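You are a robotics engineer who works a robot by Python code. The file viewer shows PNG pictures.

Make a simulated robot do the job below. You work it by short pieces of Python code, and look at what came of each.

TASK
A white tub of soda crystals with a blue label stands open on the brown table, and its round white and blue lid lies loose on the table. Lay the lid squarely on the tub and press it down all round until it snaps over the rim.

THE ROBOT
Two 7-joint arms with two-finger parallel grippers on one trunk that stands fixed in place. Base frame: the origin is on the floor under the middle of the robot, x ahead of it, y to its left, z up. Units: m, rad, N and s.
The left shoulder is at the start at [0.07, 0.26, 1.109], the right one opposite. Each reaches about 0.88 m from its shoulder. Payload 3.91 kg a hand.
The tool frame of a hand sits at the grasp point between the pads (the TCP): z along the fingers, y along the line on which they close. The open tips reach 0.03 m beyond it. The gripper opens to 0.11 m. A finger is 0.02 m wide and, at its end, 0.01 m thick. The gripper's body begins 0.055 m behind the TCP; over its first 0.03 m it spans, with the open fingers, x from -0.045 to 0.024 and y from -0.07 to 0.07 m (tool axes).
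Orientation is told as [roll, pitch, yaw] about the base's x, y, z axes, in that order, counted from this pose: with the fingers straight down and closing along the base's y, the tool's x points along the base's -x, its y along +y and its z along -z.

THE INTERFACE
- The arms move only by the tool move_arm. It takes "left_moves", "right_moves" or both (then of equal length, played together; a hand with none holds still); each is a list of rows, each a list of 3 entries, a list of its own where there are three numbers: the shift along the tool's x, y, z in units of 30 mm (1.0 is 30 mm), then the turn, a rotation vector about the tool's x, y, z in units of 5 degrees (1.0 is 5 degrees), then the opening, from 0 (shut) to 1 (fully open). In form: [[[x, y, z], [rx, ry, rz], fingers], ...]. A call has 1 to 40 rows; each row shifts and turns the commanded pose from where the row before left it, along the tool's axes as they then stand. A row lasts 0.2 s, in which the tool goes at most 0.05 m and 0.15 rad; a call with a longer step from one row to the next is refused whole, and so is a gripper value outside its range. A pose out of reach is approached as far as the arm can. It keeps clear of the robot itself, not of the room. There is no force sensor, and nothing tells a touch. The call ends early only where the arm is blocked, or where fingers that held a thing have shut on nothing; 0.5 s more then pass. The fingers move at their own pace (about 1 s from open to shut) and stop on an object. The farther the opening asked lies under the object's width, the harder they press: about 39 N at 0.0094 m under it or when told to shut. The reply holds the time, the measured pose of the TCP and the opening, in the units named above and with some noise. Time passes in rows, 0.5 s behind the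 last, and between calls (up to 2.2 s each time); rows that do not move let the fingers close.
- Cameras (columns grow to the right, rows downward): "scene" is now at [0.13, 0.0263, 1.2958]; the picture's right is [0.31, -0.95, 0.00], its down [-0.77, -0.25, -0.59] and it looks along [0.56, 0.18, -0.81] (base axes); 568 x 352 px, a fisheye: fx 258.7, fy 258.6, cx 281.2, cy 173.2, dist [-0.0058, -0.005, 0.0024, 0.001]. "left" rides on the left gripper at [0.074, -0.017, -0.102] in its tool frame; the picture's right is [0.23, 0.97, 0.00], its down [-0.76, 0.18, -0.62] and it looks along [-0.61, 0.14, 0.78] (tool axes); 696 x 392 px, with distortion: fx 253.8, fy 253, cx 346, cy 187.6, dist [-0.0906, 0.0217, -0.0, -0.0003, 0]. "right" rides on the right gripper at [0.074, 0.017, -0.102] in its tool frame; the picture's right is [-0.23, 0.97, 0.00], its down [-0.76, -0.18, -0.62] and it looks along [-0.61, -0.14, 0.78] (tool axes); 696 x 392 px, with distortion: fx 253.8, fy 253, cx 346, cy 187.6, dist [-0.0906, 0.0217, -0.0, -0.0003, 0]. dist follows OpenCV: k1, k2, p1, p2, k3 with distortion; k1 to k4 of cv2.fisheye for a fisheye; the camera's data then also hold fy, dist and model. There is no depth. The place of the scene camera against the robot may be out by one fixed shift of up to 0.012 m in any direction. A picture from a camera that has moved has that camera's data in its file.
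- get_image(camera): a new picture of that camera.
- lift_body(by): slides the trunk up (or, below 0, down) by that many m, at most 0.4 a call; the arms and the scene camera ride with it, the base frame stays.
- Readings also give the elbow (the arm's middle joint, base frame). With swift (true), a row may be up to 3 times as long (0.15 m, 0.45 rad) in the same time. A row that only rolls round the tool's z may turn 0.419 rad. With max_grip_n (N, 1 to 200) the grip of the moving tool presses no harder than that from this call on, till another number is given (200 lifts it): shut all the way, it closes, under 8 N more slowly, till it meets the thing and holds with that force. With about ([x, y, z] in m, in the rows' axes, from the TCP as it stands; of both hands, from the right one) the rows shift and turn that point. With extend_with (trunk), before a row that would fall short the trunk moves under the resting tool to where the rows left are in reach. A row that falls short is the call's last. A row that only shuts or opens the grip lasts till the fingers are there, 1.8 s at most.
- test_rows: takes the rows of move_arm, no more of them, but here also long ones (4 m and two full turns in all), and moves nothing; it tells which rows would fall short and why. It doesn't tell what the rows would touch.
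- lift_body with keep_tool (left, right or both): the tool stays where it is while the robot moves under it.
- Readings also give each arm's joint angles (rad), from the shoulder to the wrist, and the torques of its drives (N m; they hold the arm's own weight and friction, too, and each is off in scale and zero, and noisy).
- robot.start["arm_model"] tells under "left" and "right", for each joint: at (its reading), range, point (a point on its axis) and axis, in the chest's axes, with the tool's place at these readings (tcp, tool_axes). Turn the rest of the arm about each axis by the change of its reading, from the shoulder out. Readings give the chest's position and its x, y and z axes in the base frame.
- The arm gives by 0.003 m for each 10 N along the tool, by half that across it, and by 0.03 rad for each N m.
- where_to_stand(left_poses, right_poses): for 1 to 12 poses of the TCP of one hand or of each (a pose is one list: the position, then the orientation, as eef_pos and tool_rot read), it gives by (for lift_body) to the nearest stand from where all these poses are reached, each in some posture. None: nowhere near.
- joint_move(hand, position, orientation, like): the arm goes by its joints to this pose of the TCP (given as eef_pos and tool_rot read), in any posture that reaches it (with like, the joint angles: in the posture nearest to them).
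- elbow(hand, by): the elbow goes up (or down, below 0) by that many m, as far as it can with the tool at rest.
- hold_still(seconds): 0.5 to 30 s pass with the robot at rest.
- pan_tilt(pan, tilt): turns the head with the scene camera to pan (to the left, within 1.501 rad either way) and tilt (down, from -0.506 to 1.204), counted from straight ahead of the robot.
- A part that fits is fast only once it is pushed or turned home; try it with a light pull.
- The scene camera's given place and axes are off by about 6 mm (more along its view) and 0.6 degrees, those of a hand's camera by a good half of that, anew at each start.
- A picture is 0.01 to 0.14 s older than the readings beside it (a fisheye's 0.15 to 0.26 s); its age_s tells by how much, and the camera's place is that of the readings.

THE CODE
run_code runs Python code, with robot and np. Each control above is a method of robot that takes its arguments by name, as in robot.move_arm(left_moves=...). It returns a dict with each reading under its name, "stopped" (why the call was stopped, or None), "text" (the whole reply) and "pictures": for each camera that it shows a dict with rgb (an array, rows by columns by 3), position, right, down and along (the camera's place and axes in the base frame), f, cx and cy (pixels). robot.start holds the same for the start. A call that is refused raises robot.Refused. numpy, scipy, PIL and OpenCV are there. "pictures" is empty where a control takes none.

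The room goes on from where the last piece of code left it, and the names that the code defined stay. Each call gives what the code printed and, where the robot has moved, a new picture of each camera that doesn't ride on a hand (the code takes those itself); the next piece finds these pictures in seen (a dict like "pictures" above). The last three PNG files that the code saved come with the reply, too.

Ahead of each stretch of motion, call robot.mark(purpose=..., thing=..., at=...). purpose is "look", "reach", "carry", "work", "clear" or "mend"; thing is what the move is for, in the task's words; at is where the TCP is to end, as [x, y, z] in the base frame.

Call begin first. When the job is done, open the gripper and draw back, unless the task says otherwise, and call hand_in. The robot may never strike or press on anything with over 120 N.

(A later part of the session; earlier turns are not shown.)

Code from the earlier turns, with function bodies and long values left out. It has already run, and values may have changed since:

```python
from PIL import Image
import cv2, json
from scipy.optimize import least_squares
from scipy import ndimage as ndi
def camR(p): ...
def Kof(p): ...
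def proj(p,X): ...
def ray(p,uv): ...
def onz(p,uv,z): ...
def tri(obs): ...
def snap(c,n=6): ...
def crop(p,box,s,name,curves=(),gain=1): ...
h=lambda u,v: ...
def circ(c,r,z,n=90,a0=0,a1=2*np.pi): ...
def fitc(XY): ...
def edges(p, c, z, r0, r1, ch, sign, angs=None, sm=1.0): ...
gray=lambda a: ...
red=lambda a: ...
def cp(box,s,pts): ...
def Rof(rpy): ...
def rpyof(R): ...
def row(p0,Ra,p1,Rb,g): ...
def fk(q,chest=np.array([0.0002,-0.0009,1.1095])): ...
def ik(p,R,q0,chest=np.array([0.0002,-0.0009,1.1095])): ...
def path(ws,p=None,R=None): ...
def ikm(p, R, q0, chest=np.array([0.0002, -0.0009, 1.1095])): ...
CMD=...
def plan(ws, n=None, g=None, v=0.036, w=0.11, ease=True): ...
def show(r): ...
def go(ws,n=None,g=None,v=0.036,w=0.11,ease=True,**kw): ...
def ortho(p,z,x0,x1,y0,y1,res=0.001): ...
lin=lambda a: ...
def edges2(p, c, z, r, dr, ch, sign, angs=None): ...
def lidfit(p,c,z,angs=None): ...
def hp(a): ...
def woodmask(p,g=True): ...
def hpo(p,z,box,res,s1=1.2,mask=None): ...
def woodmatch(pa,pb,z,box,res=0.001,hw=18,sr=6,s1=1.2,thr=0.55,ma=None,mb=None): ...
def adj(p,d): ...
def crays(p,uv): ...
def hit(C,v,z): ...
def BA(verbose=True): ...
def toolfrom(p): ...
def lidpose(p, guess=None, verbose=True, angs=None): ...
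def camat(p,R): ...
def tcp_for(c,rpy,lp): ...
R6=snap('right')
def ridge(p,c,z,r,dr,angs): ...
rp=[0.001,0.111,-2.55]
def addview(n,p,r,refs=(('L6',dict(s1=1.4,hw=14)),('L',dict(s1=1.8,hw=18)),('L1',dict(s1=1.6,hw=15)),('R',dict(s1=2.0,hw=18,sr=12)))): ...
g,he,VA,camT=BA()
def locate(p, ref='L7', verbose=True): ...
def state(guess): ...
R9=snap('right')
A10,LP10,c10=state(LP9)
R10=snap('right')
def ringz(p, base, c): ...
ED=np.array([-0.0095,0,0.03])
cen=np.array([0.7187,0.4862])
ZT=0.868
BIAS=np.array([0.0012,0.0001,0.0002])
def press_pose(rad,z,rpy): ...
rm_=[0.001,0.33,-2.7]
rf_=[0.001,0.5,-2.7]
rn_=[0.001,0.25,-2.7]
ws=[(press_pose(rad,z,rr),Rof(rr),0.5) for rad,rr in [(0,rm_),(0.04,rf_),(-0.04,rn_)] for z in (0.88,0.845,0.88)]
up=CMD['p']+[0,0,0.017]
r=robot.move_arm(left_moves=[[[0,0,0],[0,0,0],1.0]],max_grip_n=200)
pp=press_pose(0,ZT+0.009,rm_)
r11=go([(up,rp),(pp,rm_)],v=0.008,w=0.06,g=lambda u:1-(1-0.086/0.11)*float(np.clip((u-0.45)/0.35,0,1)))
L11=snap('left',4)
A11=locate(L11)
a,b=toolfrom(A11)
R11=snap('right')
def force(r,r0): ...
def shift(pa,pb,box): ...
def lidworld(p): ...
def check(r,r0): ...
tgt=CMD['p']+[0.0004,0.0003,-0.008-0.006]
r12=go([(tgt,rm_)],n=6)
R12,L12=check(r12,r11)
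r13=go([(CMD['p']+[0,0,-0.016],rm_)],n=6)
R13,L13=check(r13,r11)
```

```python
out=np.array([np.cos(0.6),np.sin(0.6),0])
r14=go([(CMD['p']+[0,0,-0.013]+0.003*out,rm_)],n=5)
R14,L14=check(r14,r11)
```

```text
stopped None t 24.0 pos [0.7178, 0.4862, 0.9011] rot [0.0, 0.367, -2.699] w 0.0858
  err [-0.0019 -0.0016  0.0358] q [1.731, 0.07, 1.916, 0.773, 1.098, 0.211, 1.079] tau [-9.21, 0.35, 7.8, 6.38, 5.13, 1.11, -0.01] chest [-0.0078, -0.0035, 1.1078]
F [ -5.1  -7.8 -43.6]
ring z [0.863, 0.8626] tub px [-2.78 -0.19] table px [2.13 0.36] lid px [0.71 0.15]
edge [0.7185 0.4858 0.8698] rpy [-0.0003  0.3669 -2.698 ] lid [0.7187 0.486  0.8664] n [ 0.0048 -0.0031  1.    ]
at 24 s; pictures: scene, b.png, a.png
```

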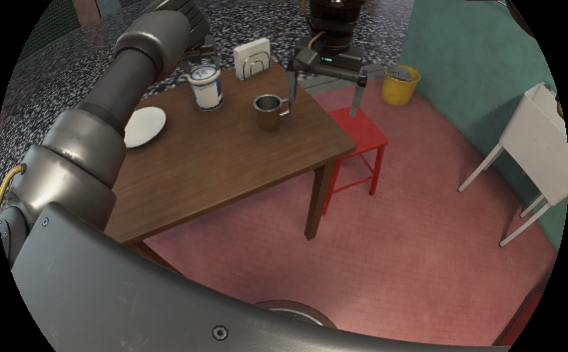

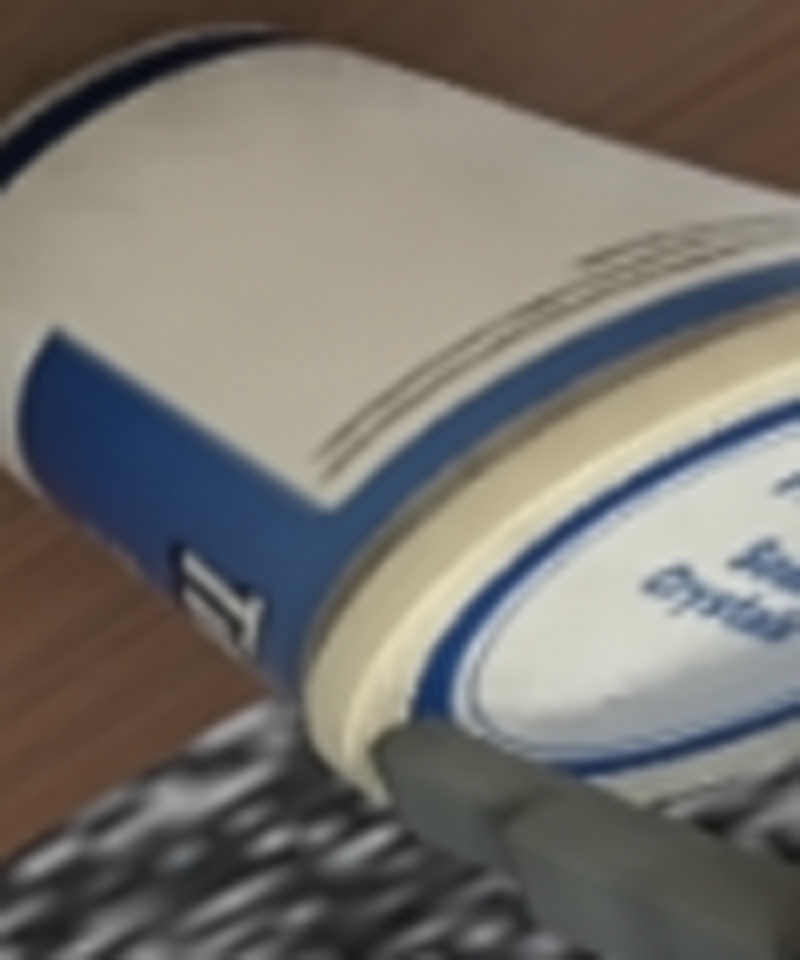

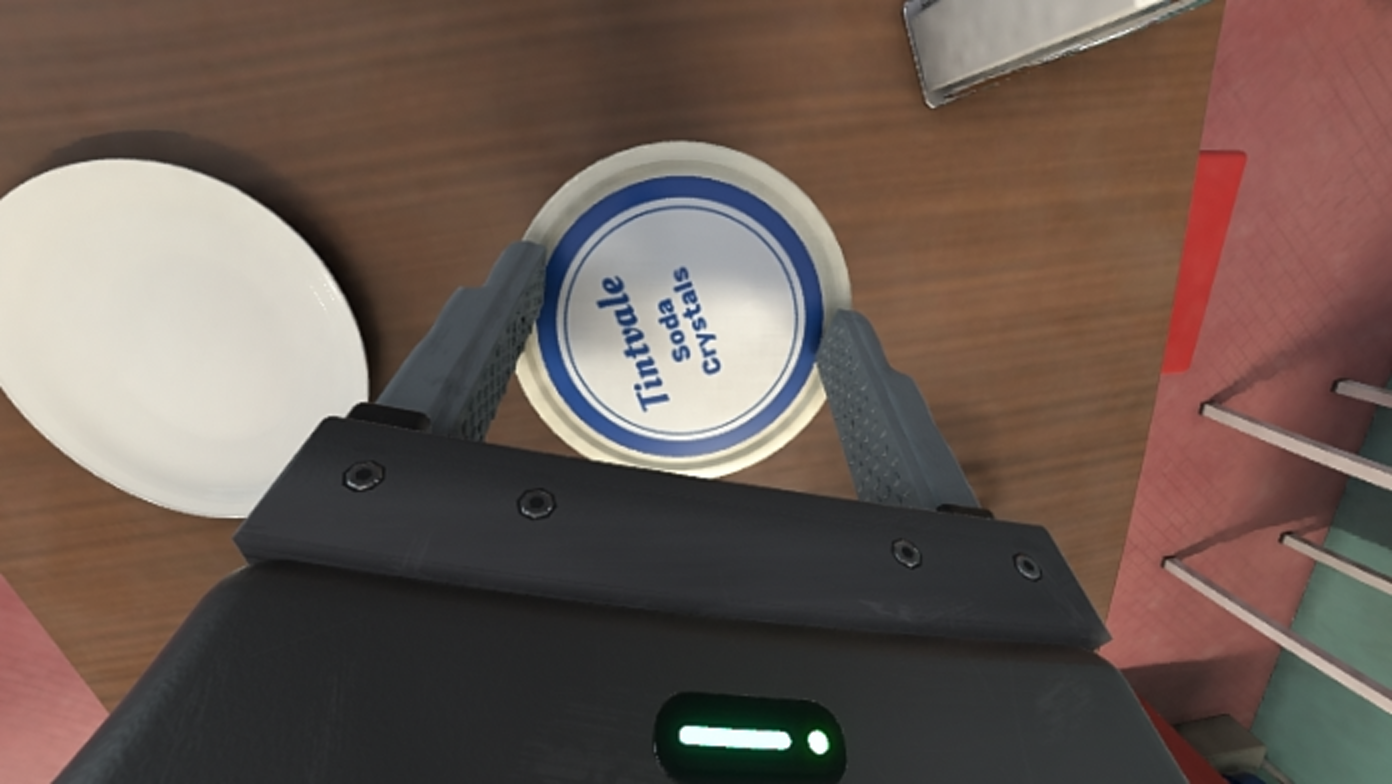

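```python
r15=go([(CMD['p']+[0,0,-0.015]+0.003*out,rm_)],n=5)
R15,L15=check(r15,r11)
```

```text
stopped stopped in row 3 (left hand): the arm was blocked; the commanded pose is now the measured one t 24.9 pos [0.7238, 0.4888, 0.9023] rot [-0.001, 0.367, -2.699] w 0.0858
  err [ 0.0016 -0.0007  0.052 ] q [1.744, 0.07, 1.913, 0.77, 1.101, 0.216, 1.079] tau [12.3, 0.58, -1.67, -0.03, 1.69, 0.54, 0.17] chest [-0.0012, -0.0014, 1.1075]
F [-6.  -4.9 -7. ]
ring z [0.8694, 0.87] tub px [0.55 2.77] table px [0.45 0.03] lid px [-0.56  3.09]
edge [0.7254 0.4896 0.8703] rpy [-0.001   0.3677 -2.6987] lid [0.7186 0.4861 0.8674] n [-0.0386 -0.0196  0.9991]
at 25 s; pictures: scene, b.png, a.png
```

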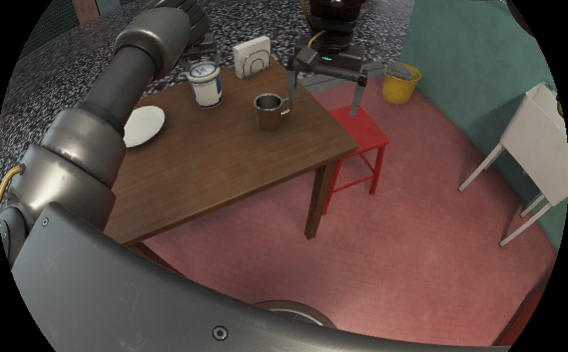

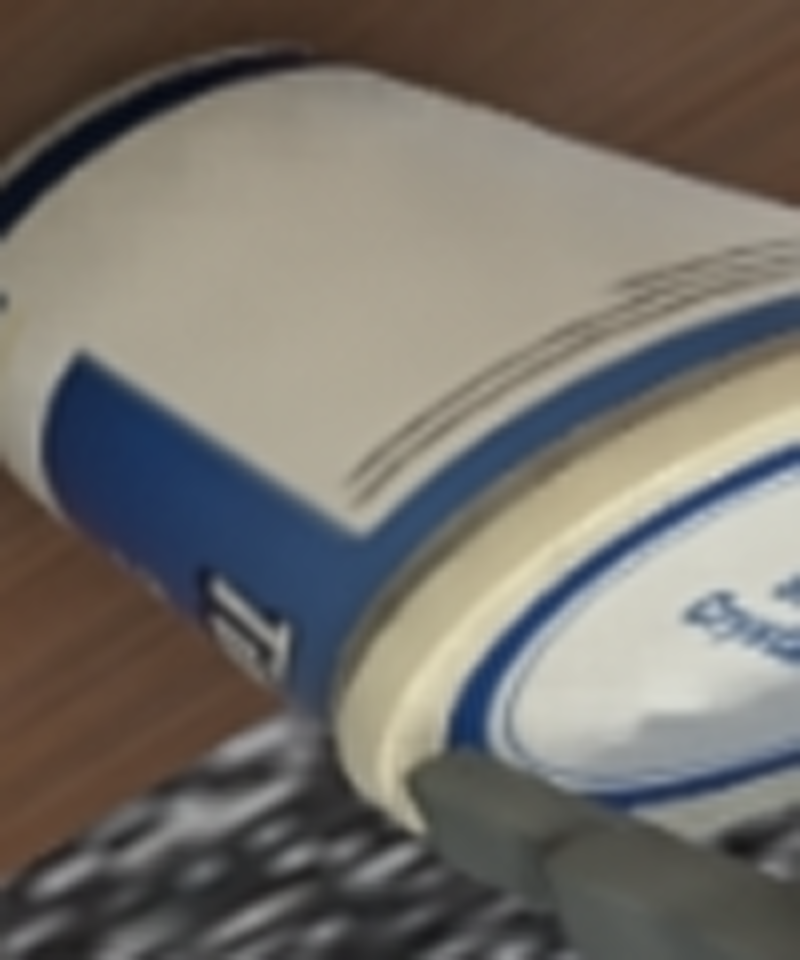

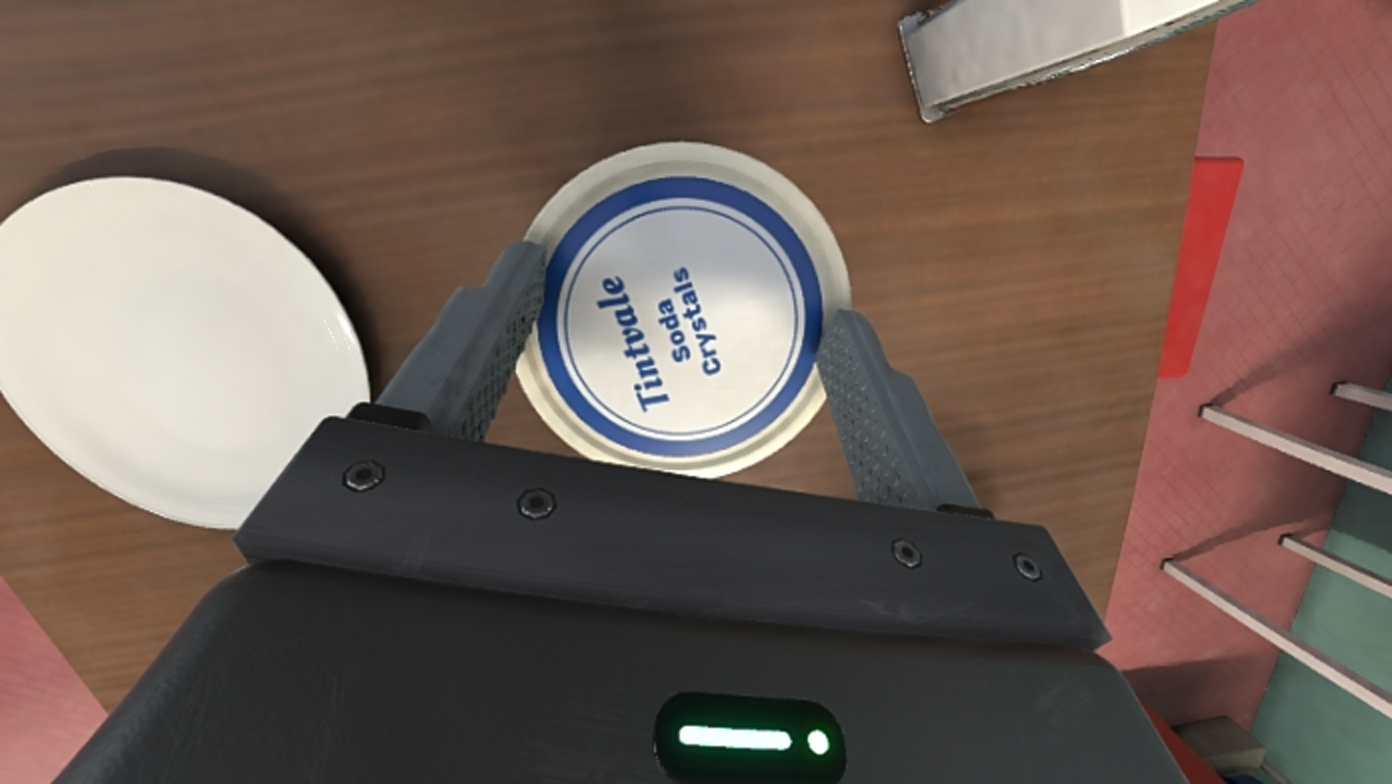

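```python
print(r15['text'])
cen=np.array([0.7255,0.4897])
lidworld(L15)
def sidemap(p,c):
    # unwrap the tub's side and the lid's skirt as the right camera sees them
    q=adj(p,he['R']);A=np.radians(np.linspace(195,300,420));Z=np.arange(0.878,0.825,-0.0001)
    AA,ZZ=np.meshgrid(A,Z);rr=0.052
    uv=proj(q,np.c_[c[0]+rr*np.cos(AA.ravel()),c[1]+rr*np.sin(AA.ravel()),ZZ.ravel()]).reshape(AA.shape+(2,)).astype(np.float32)
    return cv2.remap(p['rgb'].astype(np.float32),uv[...,0],uv[...,1],cv2.INTER_CUBIC),Z
ims=[sidemap(p,c)[0] for p,c in [(R6,c10),(R11,c10),(R14,c10),(R15,cen)]]
Image.fromarray(np.clip(np.hstack(ims),0,255).astype(np.uint8)).save('a.png')
def gap(p,c):
    im,Z=sidemap(p,c);o=[]
    for j in (90,170,250):
        v=gray(lin(im[:,j-25:j+25])).mean(1);d=ndi.gaussian_filter1d(v,6,order=1)
        m=(Z<0.852)&(Z>0.838);zb=Z[m][np.argmax(d[m])]
        m=(Z<0.878)&(Z>0.866);zt_=Z[m][np.argmax(d[m])]
        m=(Z<0.863)&(Z>0.853);zs=Z[m][np.argmin(d[m])]
        o.append([round((zt_-zb)*1000,1),round((zs-zb)*1000,1)])
    return np.array(o).T.tolist()
for p,c in [(R9,c10),(R10,c10),(R11,c10),(R12,c10),(R13,c10),(R14,c10),(R15,cen)]: print(gap(p,c))
```

```text
clock: 24.9
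left_eef_pos: [0.7238, 0.4888, 0.9023]
left_tool_rot: [-0.001, 0.367, -2.699]
left_gripper_width: 0.0858
left_joint angles: [1.744, 0.07, 1.913, 0.77, 1.101, 0.216, 1.079]
left_joint torques: [12.3, 0.58, -1.67, -0.03, 1.69, 0.54, 0.17]
left_elbow: [0.4417, 0.3166, 1.1608]
right_eef_pos: [0.5222, 0.0741, 1.0013]
right_tool_rot: [-0.001, -0.001, 0.0]
right_gripper_width: 0.11
right_joint angles: [2.269, -0.302, -2.222, 1.306, -0.848, 0.853, -3.005]
right_joint torques: [19.86, 7.99, 3.17, -6.12, -0.03, 0.07, -0.09]
right_elbow: [0.3549, -0.1258, 1.3203]
left joints allow a turn about the tool's z of: [4.712, -2.443]
trunk travel left (down, up): [-0.618, 0.322]
chest position: [-0.0012, -0.0014, 1.1075]
chest axes: [[1.0, -0.0002, 0.0009], [0.0002, 1.0, 0.0009], [-0.0009, -0.0009, 1.0]]
head pan, tilt: [0.316, 0.939]
stopped in row 3 (left hand): the arm was blocked; the commanded pose is now the measured one
edge [0.7254 0.4896 0.8703] rpy [-0.001   0.3677 -2.6987] lid [0.7255 0.4897 0.8666] n [ 0.0038 -0.0043  1.    ]
[[25.7, 25.6, 26.2], [13.8, 13.6, 13.4]]
[[23.9, 23.9, 24.6], [11.5, 11.7, 11.8]]
[[24.1, 24.1, 24.6], [11.7, 11.9, 11.8]]
[[24.1, 24.1, 24.6], [11.7, 11.8, 11.8]]
[[24.1, 24.0, 24.5], [11.7, 11.7, 11.8]]
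[[24.2, 24.1, 24.6], [11.7, 11.9, 11.7]]
[[24.0, 24.1, 24.5], [11.7, 11.9, 11.8]]
at 25 s; pictures: a.png
```

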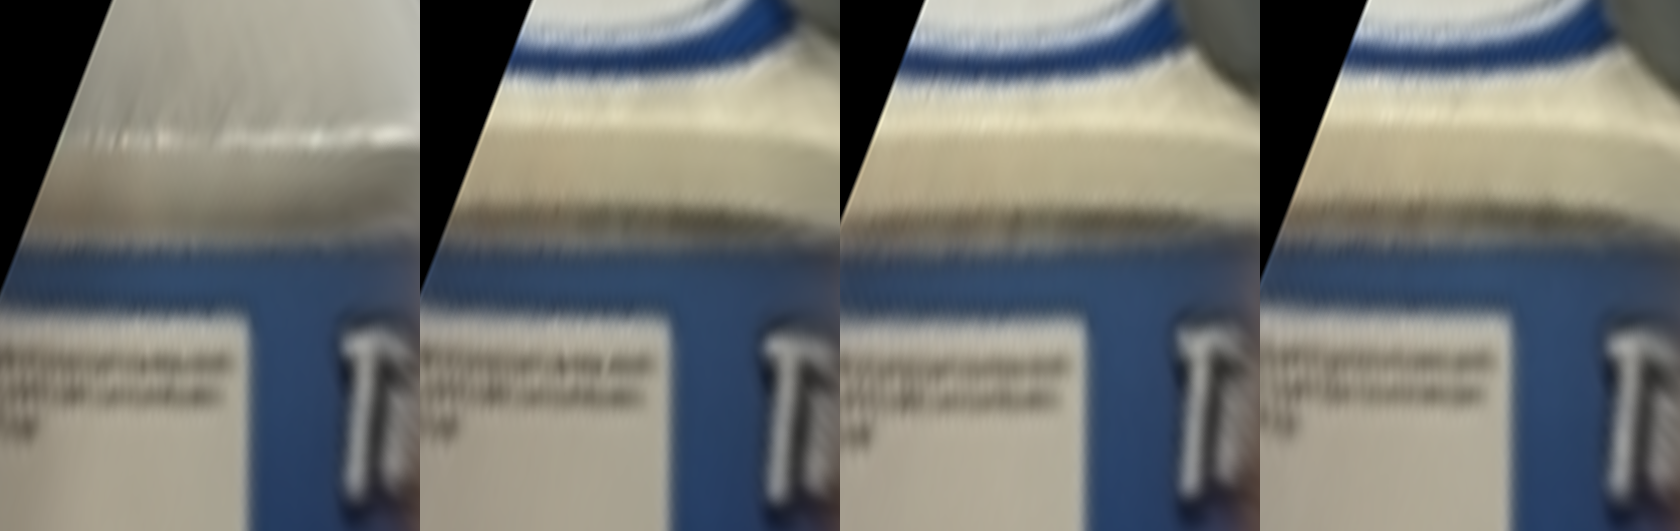

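```python
def sync(p,rpy): CMD['p']=np.array(p,float);CMD['rpy']=np.array(rpy,float);CMD['R']=Rof(rpy)
sync(np.array(r15['left_eef_pos'])+[0.001,0.0005,-0.0065],[0.0,0.36,-2.702])
ZT=0.870;BIAS=np.array([0.0008,0.0002,-0.0005]);rf_=[0.001,0.48,-2.7]
robot.mark(purpose='reach',thing='lid',at=[float(x) for x in press_pose(0.039,ZT,rf_)])
r16=go([(CMD['p']+[-0.001,-0.0005,0.015],CMD['rpy']),(press_pose(0.039,ZT+0.009,rf_),rf_)],v=0.009,w=0.05,g=lambda u:(0.086-0.046*float(np.clip((u-0.3)/0.55,0,1)))/0.11)
R16,L16=check(r16,r11);print(gap(R16,cen))
```

```text
stopped None t 26.9 pos [0.753, 0.5041, 0.9071] rot [-0.003, 0.479, -2.7] w 0.04
  err [-0.002   0.0002 -0.0034] q [1.724, 0.094, 1.918, 0.693, 0.998, 0.185, 1.101] tau [18.6, -0.23, -4.23, -1.65, -1.62, -0.06, 0.01] chest [-0.0003, -0.0009, 1.1073]
F [1.2 1.  0.1]
ring z [0.8708, 0.8715] tub px [1.31 3.12] table px [0.1  0.12] lid px [-0.78  0.23]
edge [0.7573 0.5052 0.8763] rpy [-0.0017  0.4783 -2.7   ] lid [0.7263 0.4913 0.8797] n [-0.0908 -0.2395  0.9666]
[[24.0, 24.1, 24.5], [11.8, 12.0, 11.8]]
at 27 s; pictures: scene, b.png, a.png
```

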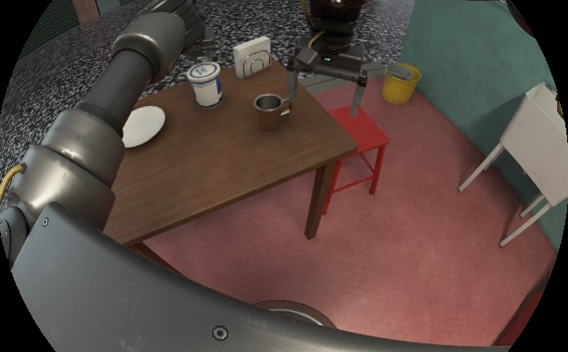

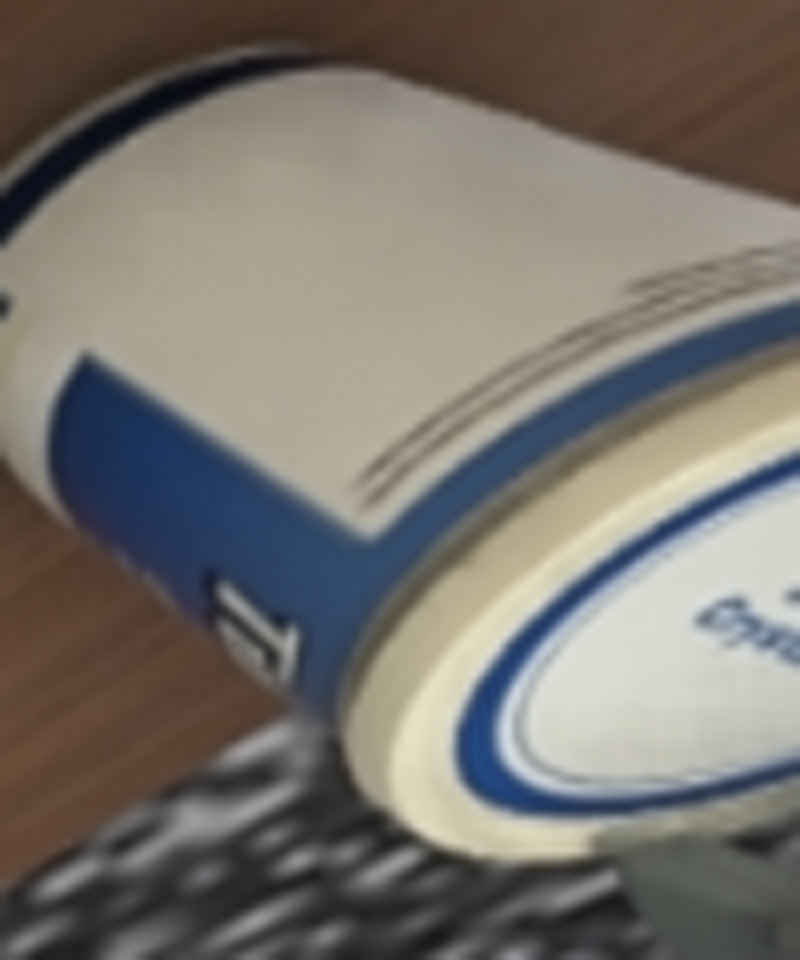

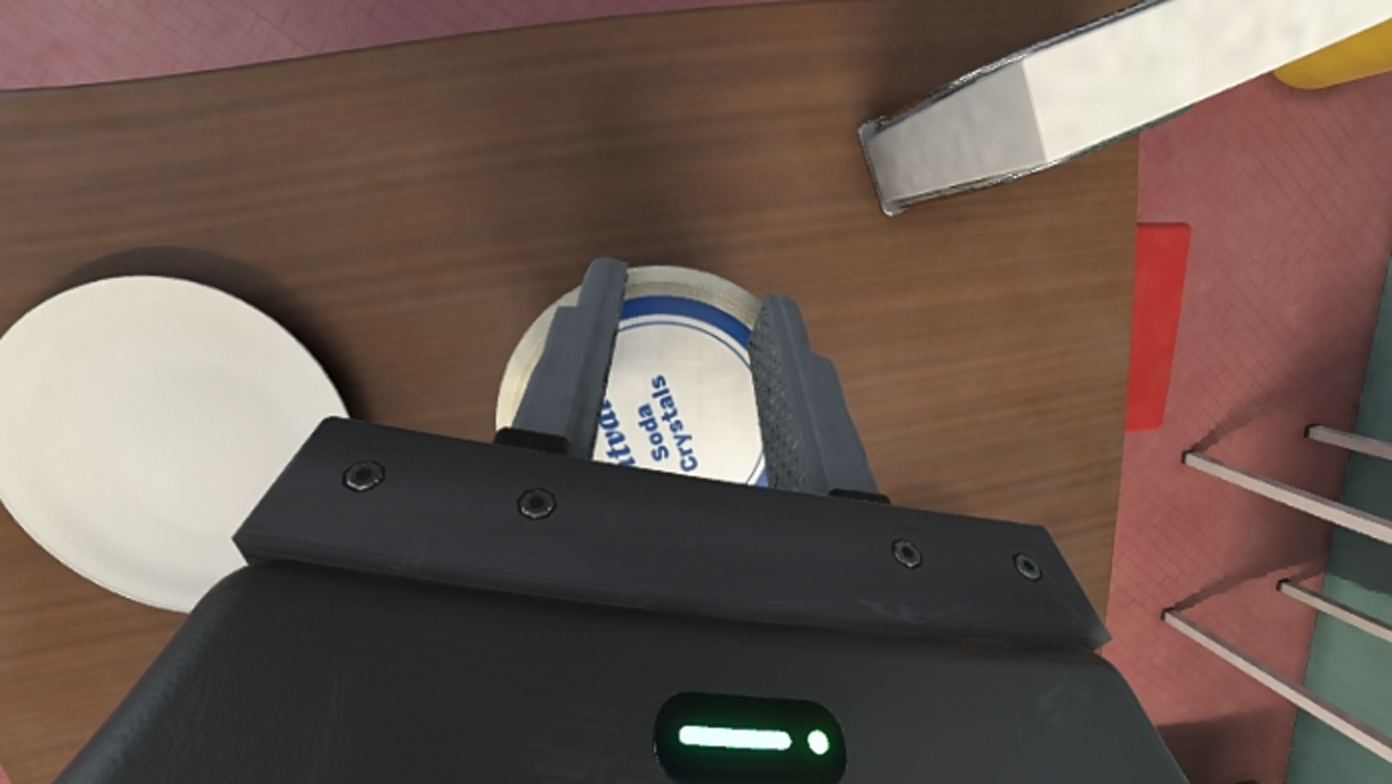

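```python
A16=locate(L16);a,b=toolfrom(A16);e16=a+b@ED
an=np.radians(np.r_[np.linspace(0,40,14),np.linspace(75,105,12)])
X=onz(A16,edges2(A16,cen,0.8666,0.0547,0.004,gray,-1,an),0.8666)
o=least_squares(lambda c:np.hypot(X[:,0]-c[0],X[:,1]-c[1])-0.0547,cen,loss='soft_l1',f_scale=2e-4,x_scale=1e-3,gtol=1e-15);print(o.x,np.std(o.fun))
assert np.linalg.norm(o.x-cen)<0.003
cen=o.x
sync(a-BIAS,[-0.002,0.479,-2.702]);hf=-np.array([np.cos(-2.7),np.sin(-2.7),0])
touch=press_pose(0.039,ZT,rf_)
robot.mark(purpose='work',thing='lid',at=[float(x) for x in touch])
r17=go([(touch+[0,0,0.002],rf_),(touch+[0,0,-0.018]+0.12*0.018*out,rf_)],n=7)
def check2(r,r0):
    print('F',force(r,r0).round(1));Rn=snap('right',4);Ln=snap('left',4)
    a,b=toolfrom(locate(Ln,verbose=False));print('edge',a+b@ED,rpyof(b),'gap',gap(Rn,cen))
    crop(Rn,(596,110,696,230),8,'b.png');crop(Ln,(0,0,696,392),2,'a.png');return Rn,Ln
print(np.r_[cen,0]+0.039*hf)
R17,L17=check2(r17,r16)
```

```text
n 94 d [ 0.9 -0.2 -0.7  1.2  0.2  0.7] rms 0.32
[0.7252 0.4897] 6.605410640827296e-05
stopped None t 28.6 pos [0.7568, 0.5059, 0.9002] rot [0.001, 0.5, -2.699] w 0.04
  err [0.0003 0.0008 0.0167] q [1.7, 0.115, 1.936, 0.646, 0.965, 0.187, 1.115] tau [6.13, 0.08, 1.34, 0.81, 2.36, 0.51, 0.19] chest [-0.0035, -0.0013, 1.107]
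[0.7605 0.5063 0.    ]
F [ -3.7  -5.5 -18. ]
edge [0.7616 0.5071 0.8702] [ 0.0016  0.4986 -2.6983] gap [[24.1, 24.0, 24.4], [11.9, 12.1, 11.8]]
at 29 s; pictures: scene, b.png, a.png
```

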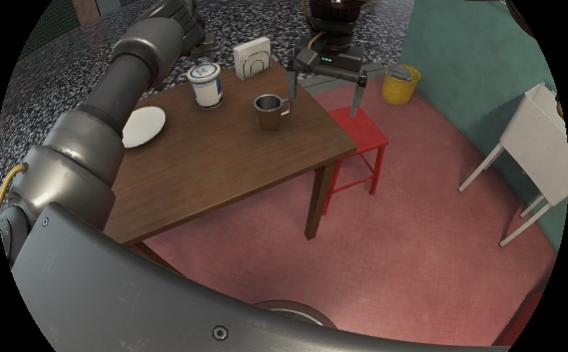

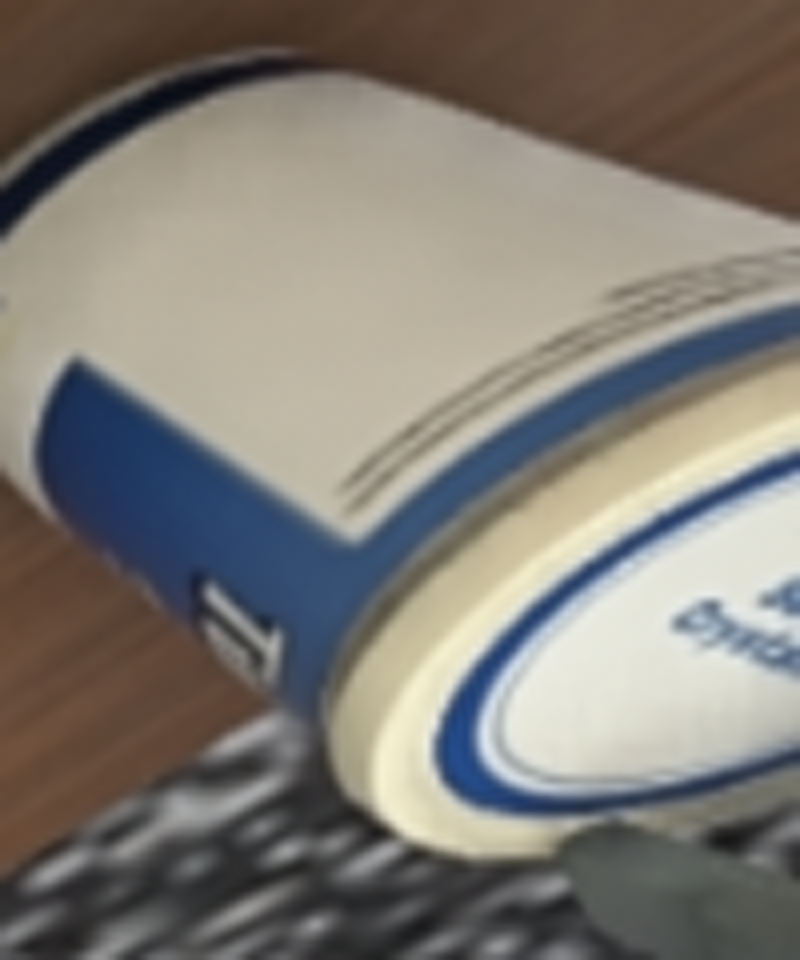

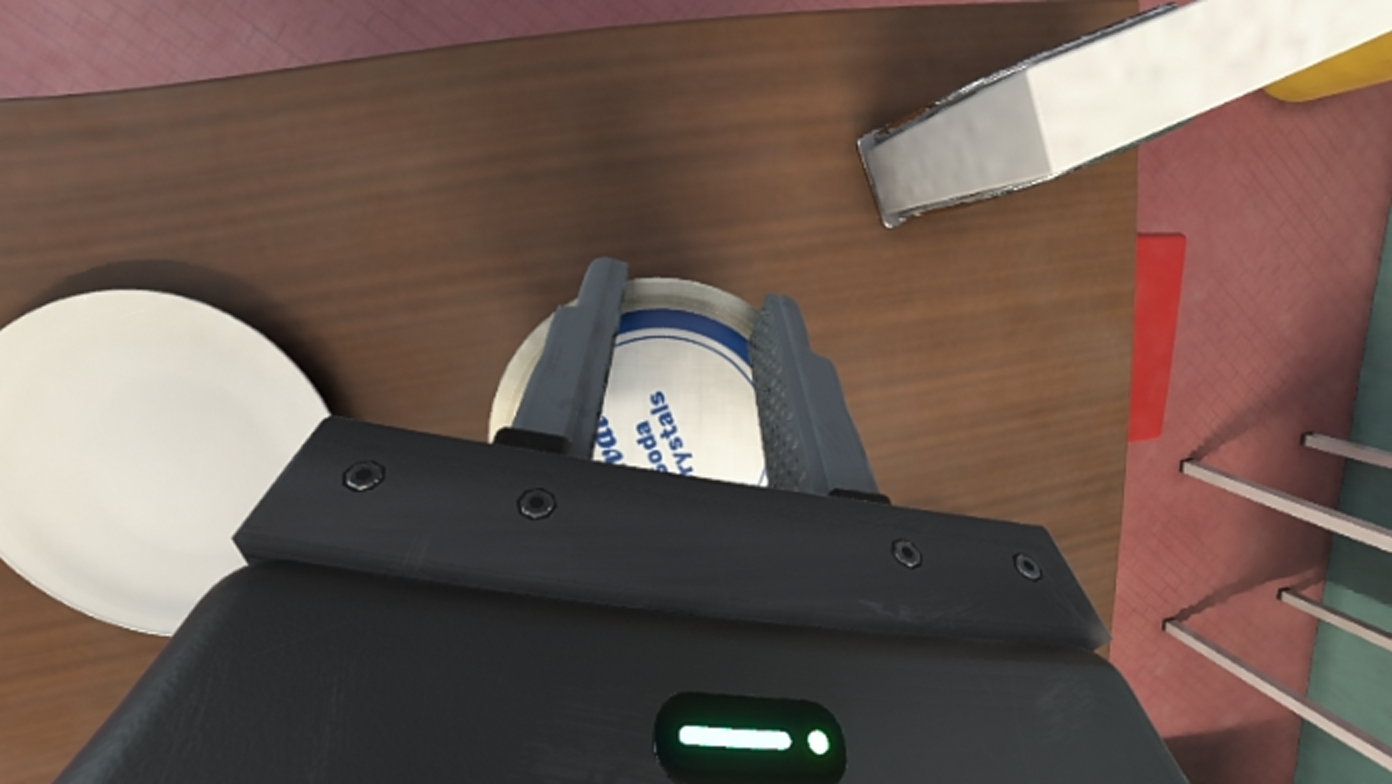

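```python
r18=go([(touch+[0,0,-0.036]+0.14*0.036*out,rf_)],n=5)
R18,L18=check2(r18,r16)
```

```text
stopped None t 29.8 pos [0.7601, 0.507, 0.8999] rot [0.0, 0.524, -2.698] w 0.04
  err [0.0012 0.0003 0.0344] q [1.684, 0.126, 1.943, 0.621, 0.939, 0.183, 1.121] tau [-8.01, -0.32, 6.57, 6.08, 7.22, 1.56, 0.13] chest [-0.0079, -0.0041, 1.1087]
F [-10.6 -11.2 -37.5]
edge [0.7652 0.5086 0.8698] [ 0.0003  0.5228 -2.6991] gap [[32.1, 32.9, 24.6], [16.1, 16.3, 11.0]]
at 30 s; pictures: scene, b.png, a.png
```

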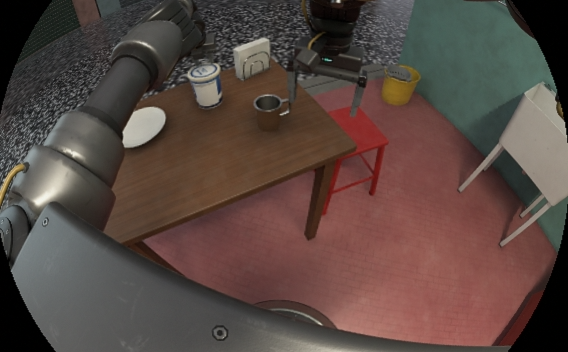

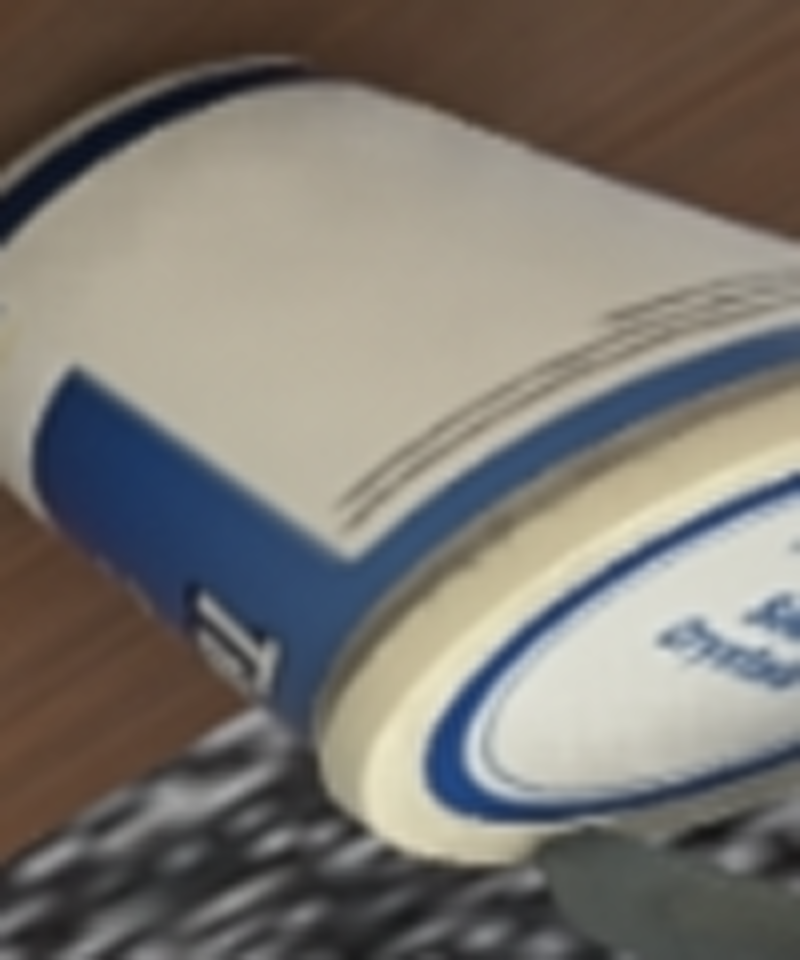

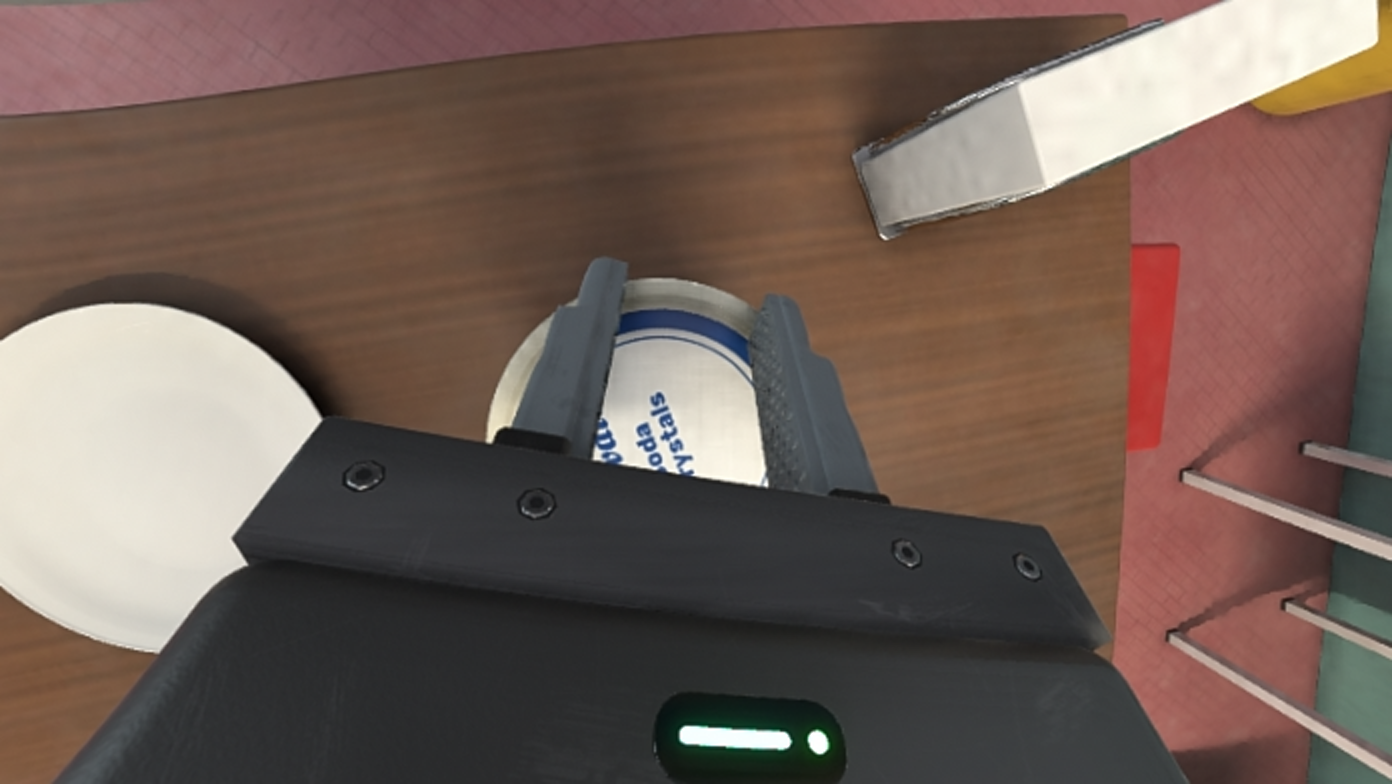

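```python
print(gap(R18,cen+[0.004,0.002]),gap(R18,cen+[0.006,0.003]))
ims=[sidemap(p,c)[0] for p,c in [(R16,cen),(R17,cen),(R18,cen+[0.006,0.003])]]
Image.fromarray(np.clip(np.hstack(ims),0,255).astype(np.uint8)).save('a.png')
```

```text
[[24.3, 24.2, 24.6], [11.6, 12.0, 12.2]] [[24.4, 24.3, 24.8], [12.5, 12.6, 12.4]]
at 30 s; pictures: a.png
```

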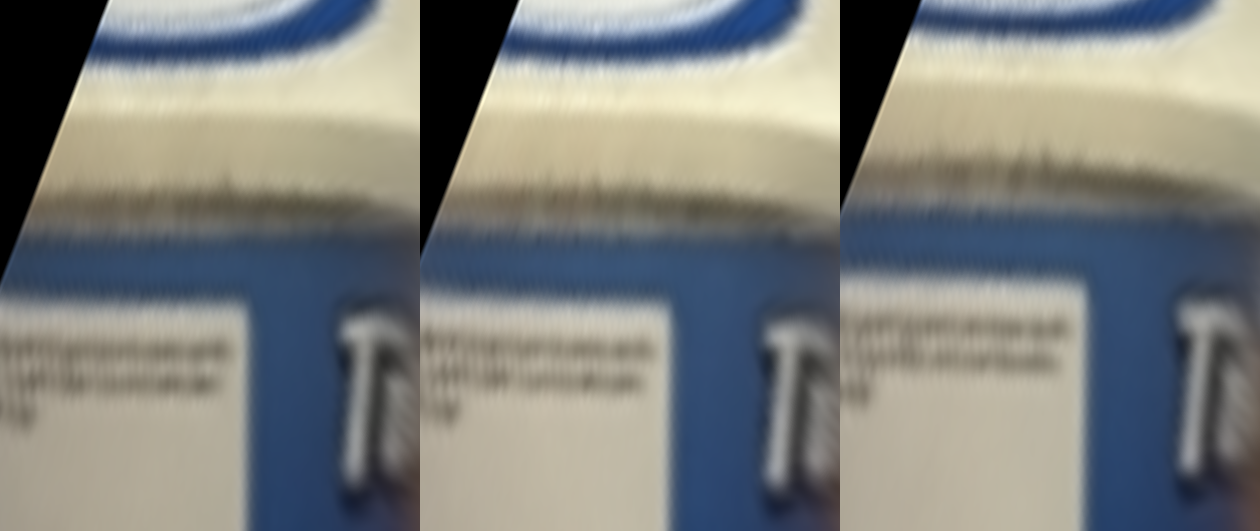

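```python
rn_=[0.001,0.2,-2.7]
robot.mark(purpose='reach',thing='lid',at=[float(x) for x in press_pose(-0.038,ZT,rn_)])
r19=go([(touch,rf_),(touch+[-0.001,0,0.009],rf_),(press_pose(-0.038,ZT+0.008,rn_),rn_)],v=0.011,w=0.06)
R19,L19=check2(r19,r16)
A19=locate(L19);a,b=toolfrom(A19)
def cenfit(A,an):
    X=onz(A,edges2(A,cen,0.8666,0.0547,0.005,gray,-1,np.radians(an)),0.8666)
    o=least_squares(lambda c:np.hypot(X[:,0]-c[0],X[:,1]-c[1])-0.0547,cen,loss='soft_l1',f_scale=2e-4,x_scale=1e-3,gtol=1e-15);print('centre',o.x,np.std(o.fun));return o.x
cenfit(A19,np.linspace(-70,120,50))
def lidpose_part(p,A,an):
    a,b=toolfrom(A);lp=lidpose(p,(b.T@(np.r_[cen,0.8665]-a),b.T@[0,0,1]),False,np.radians(an));print('lid',a+b@lp[0],b@lp[1])
lidpose_part(L19,A19,np.linspace(65,295,90))
```

```text
stopped None t 32.8 pos [0.6964, 0.4774, 0.9098] rot [0.002, 0.198, -2.695] w 0.04
  err [0.0033 0.0027 0.    ] q [1.78, 0.131, 1.977, 0.672, 1.262, 0.389, 1.147] tau [18.33, -0.11, -2.77, -3.33, -0.69, 0.11, 0.15] chest [0.0004, -0.0002, 1.1078]
F [-2.8 -2.5  1.1]
edge [0.6934 0.4745 0.8795] [ 0.0023  0.2028 -2.6952] gap [[24.0, 24.1, 24.5], [11.8, 12.0, 11.8]]
n 167 d [-0.6 -1.4 -1.4  4.8  2.3  0.4] rms 0.39
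centre [0.7255 0.4897] 0.00016937573115119767
lid [0.7254 0.4896 0.8667] [-0.0013 -0.0041  1.    ]
at 33 s; pictures: scene, b.png, a.png
```

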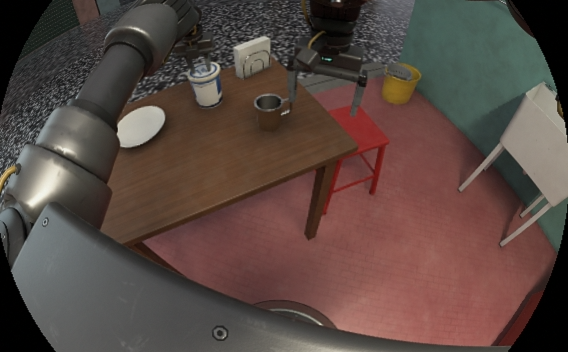

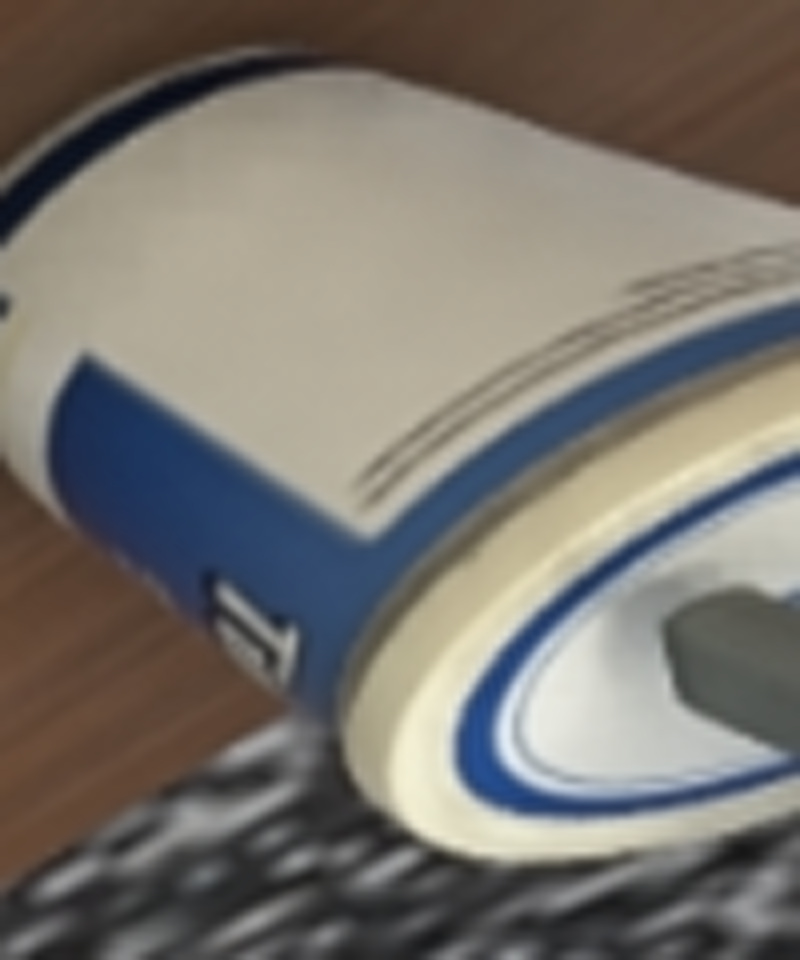

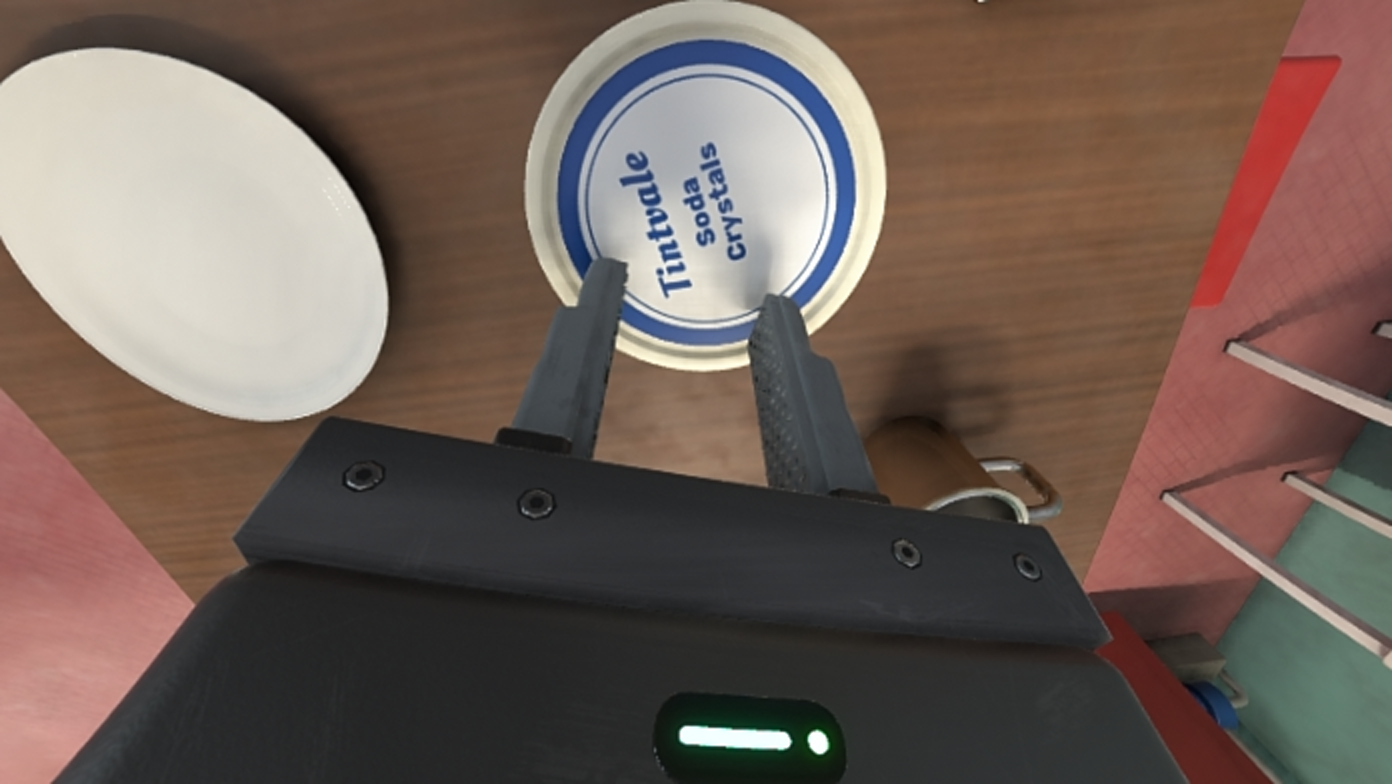

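```python
cen=np.array([0.7254,0.4896]);sync(a-BIAS,[0.002,0.2,-2.698])
touch=press_pose(-0.038,ZT,rn_)
robot.mark(purpose='work',thing='lid',at=[float(x) for x in touch])
r20=go([(touch+[0,0,0.002],rn_),(touch+[0,0,-0.034]+0.13*0.034*out,rn_)],n=10)
R20,L20=check2(r20,r19)
lidpose_part(L20,locate(L20),np.linspace(65,295,90))
```

```text
stopped None t 35.0 pos [0.6911, 0.4753, 0.8998] rot [0.001, 0.215, -2.697] w 0.0398
  err [-0.0058 -0.0018  0.032 ] q [1.747, 0.134, 1.979, 0.665, 1.232, 0.368, 1.141] tau [-7.4, 0.51, 6.03, 4.38, 1.42, -0.22, 0.04] chest [-0.0066, -0.0044, 1.109]
F [  3.   -3.1 -46.2]
edge [0.6897 0.4738 0.8697] [-0.0005  0.2171 -2.6964] gap [[24.0, 23.9, 24.5], [11.7, 11.9, 11.8]]
n 170 d [-0.1 -0.5 -0.5  0.6  0.9  0.3] rms 0.29
lid [0.7253 0.4895 0.8666] [-0.0064 -0.0042  1.    ]
at 35 s; pictures: scene, b.png, a.png
```

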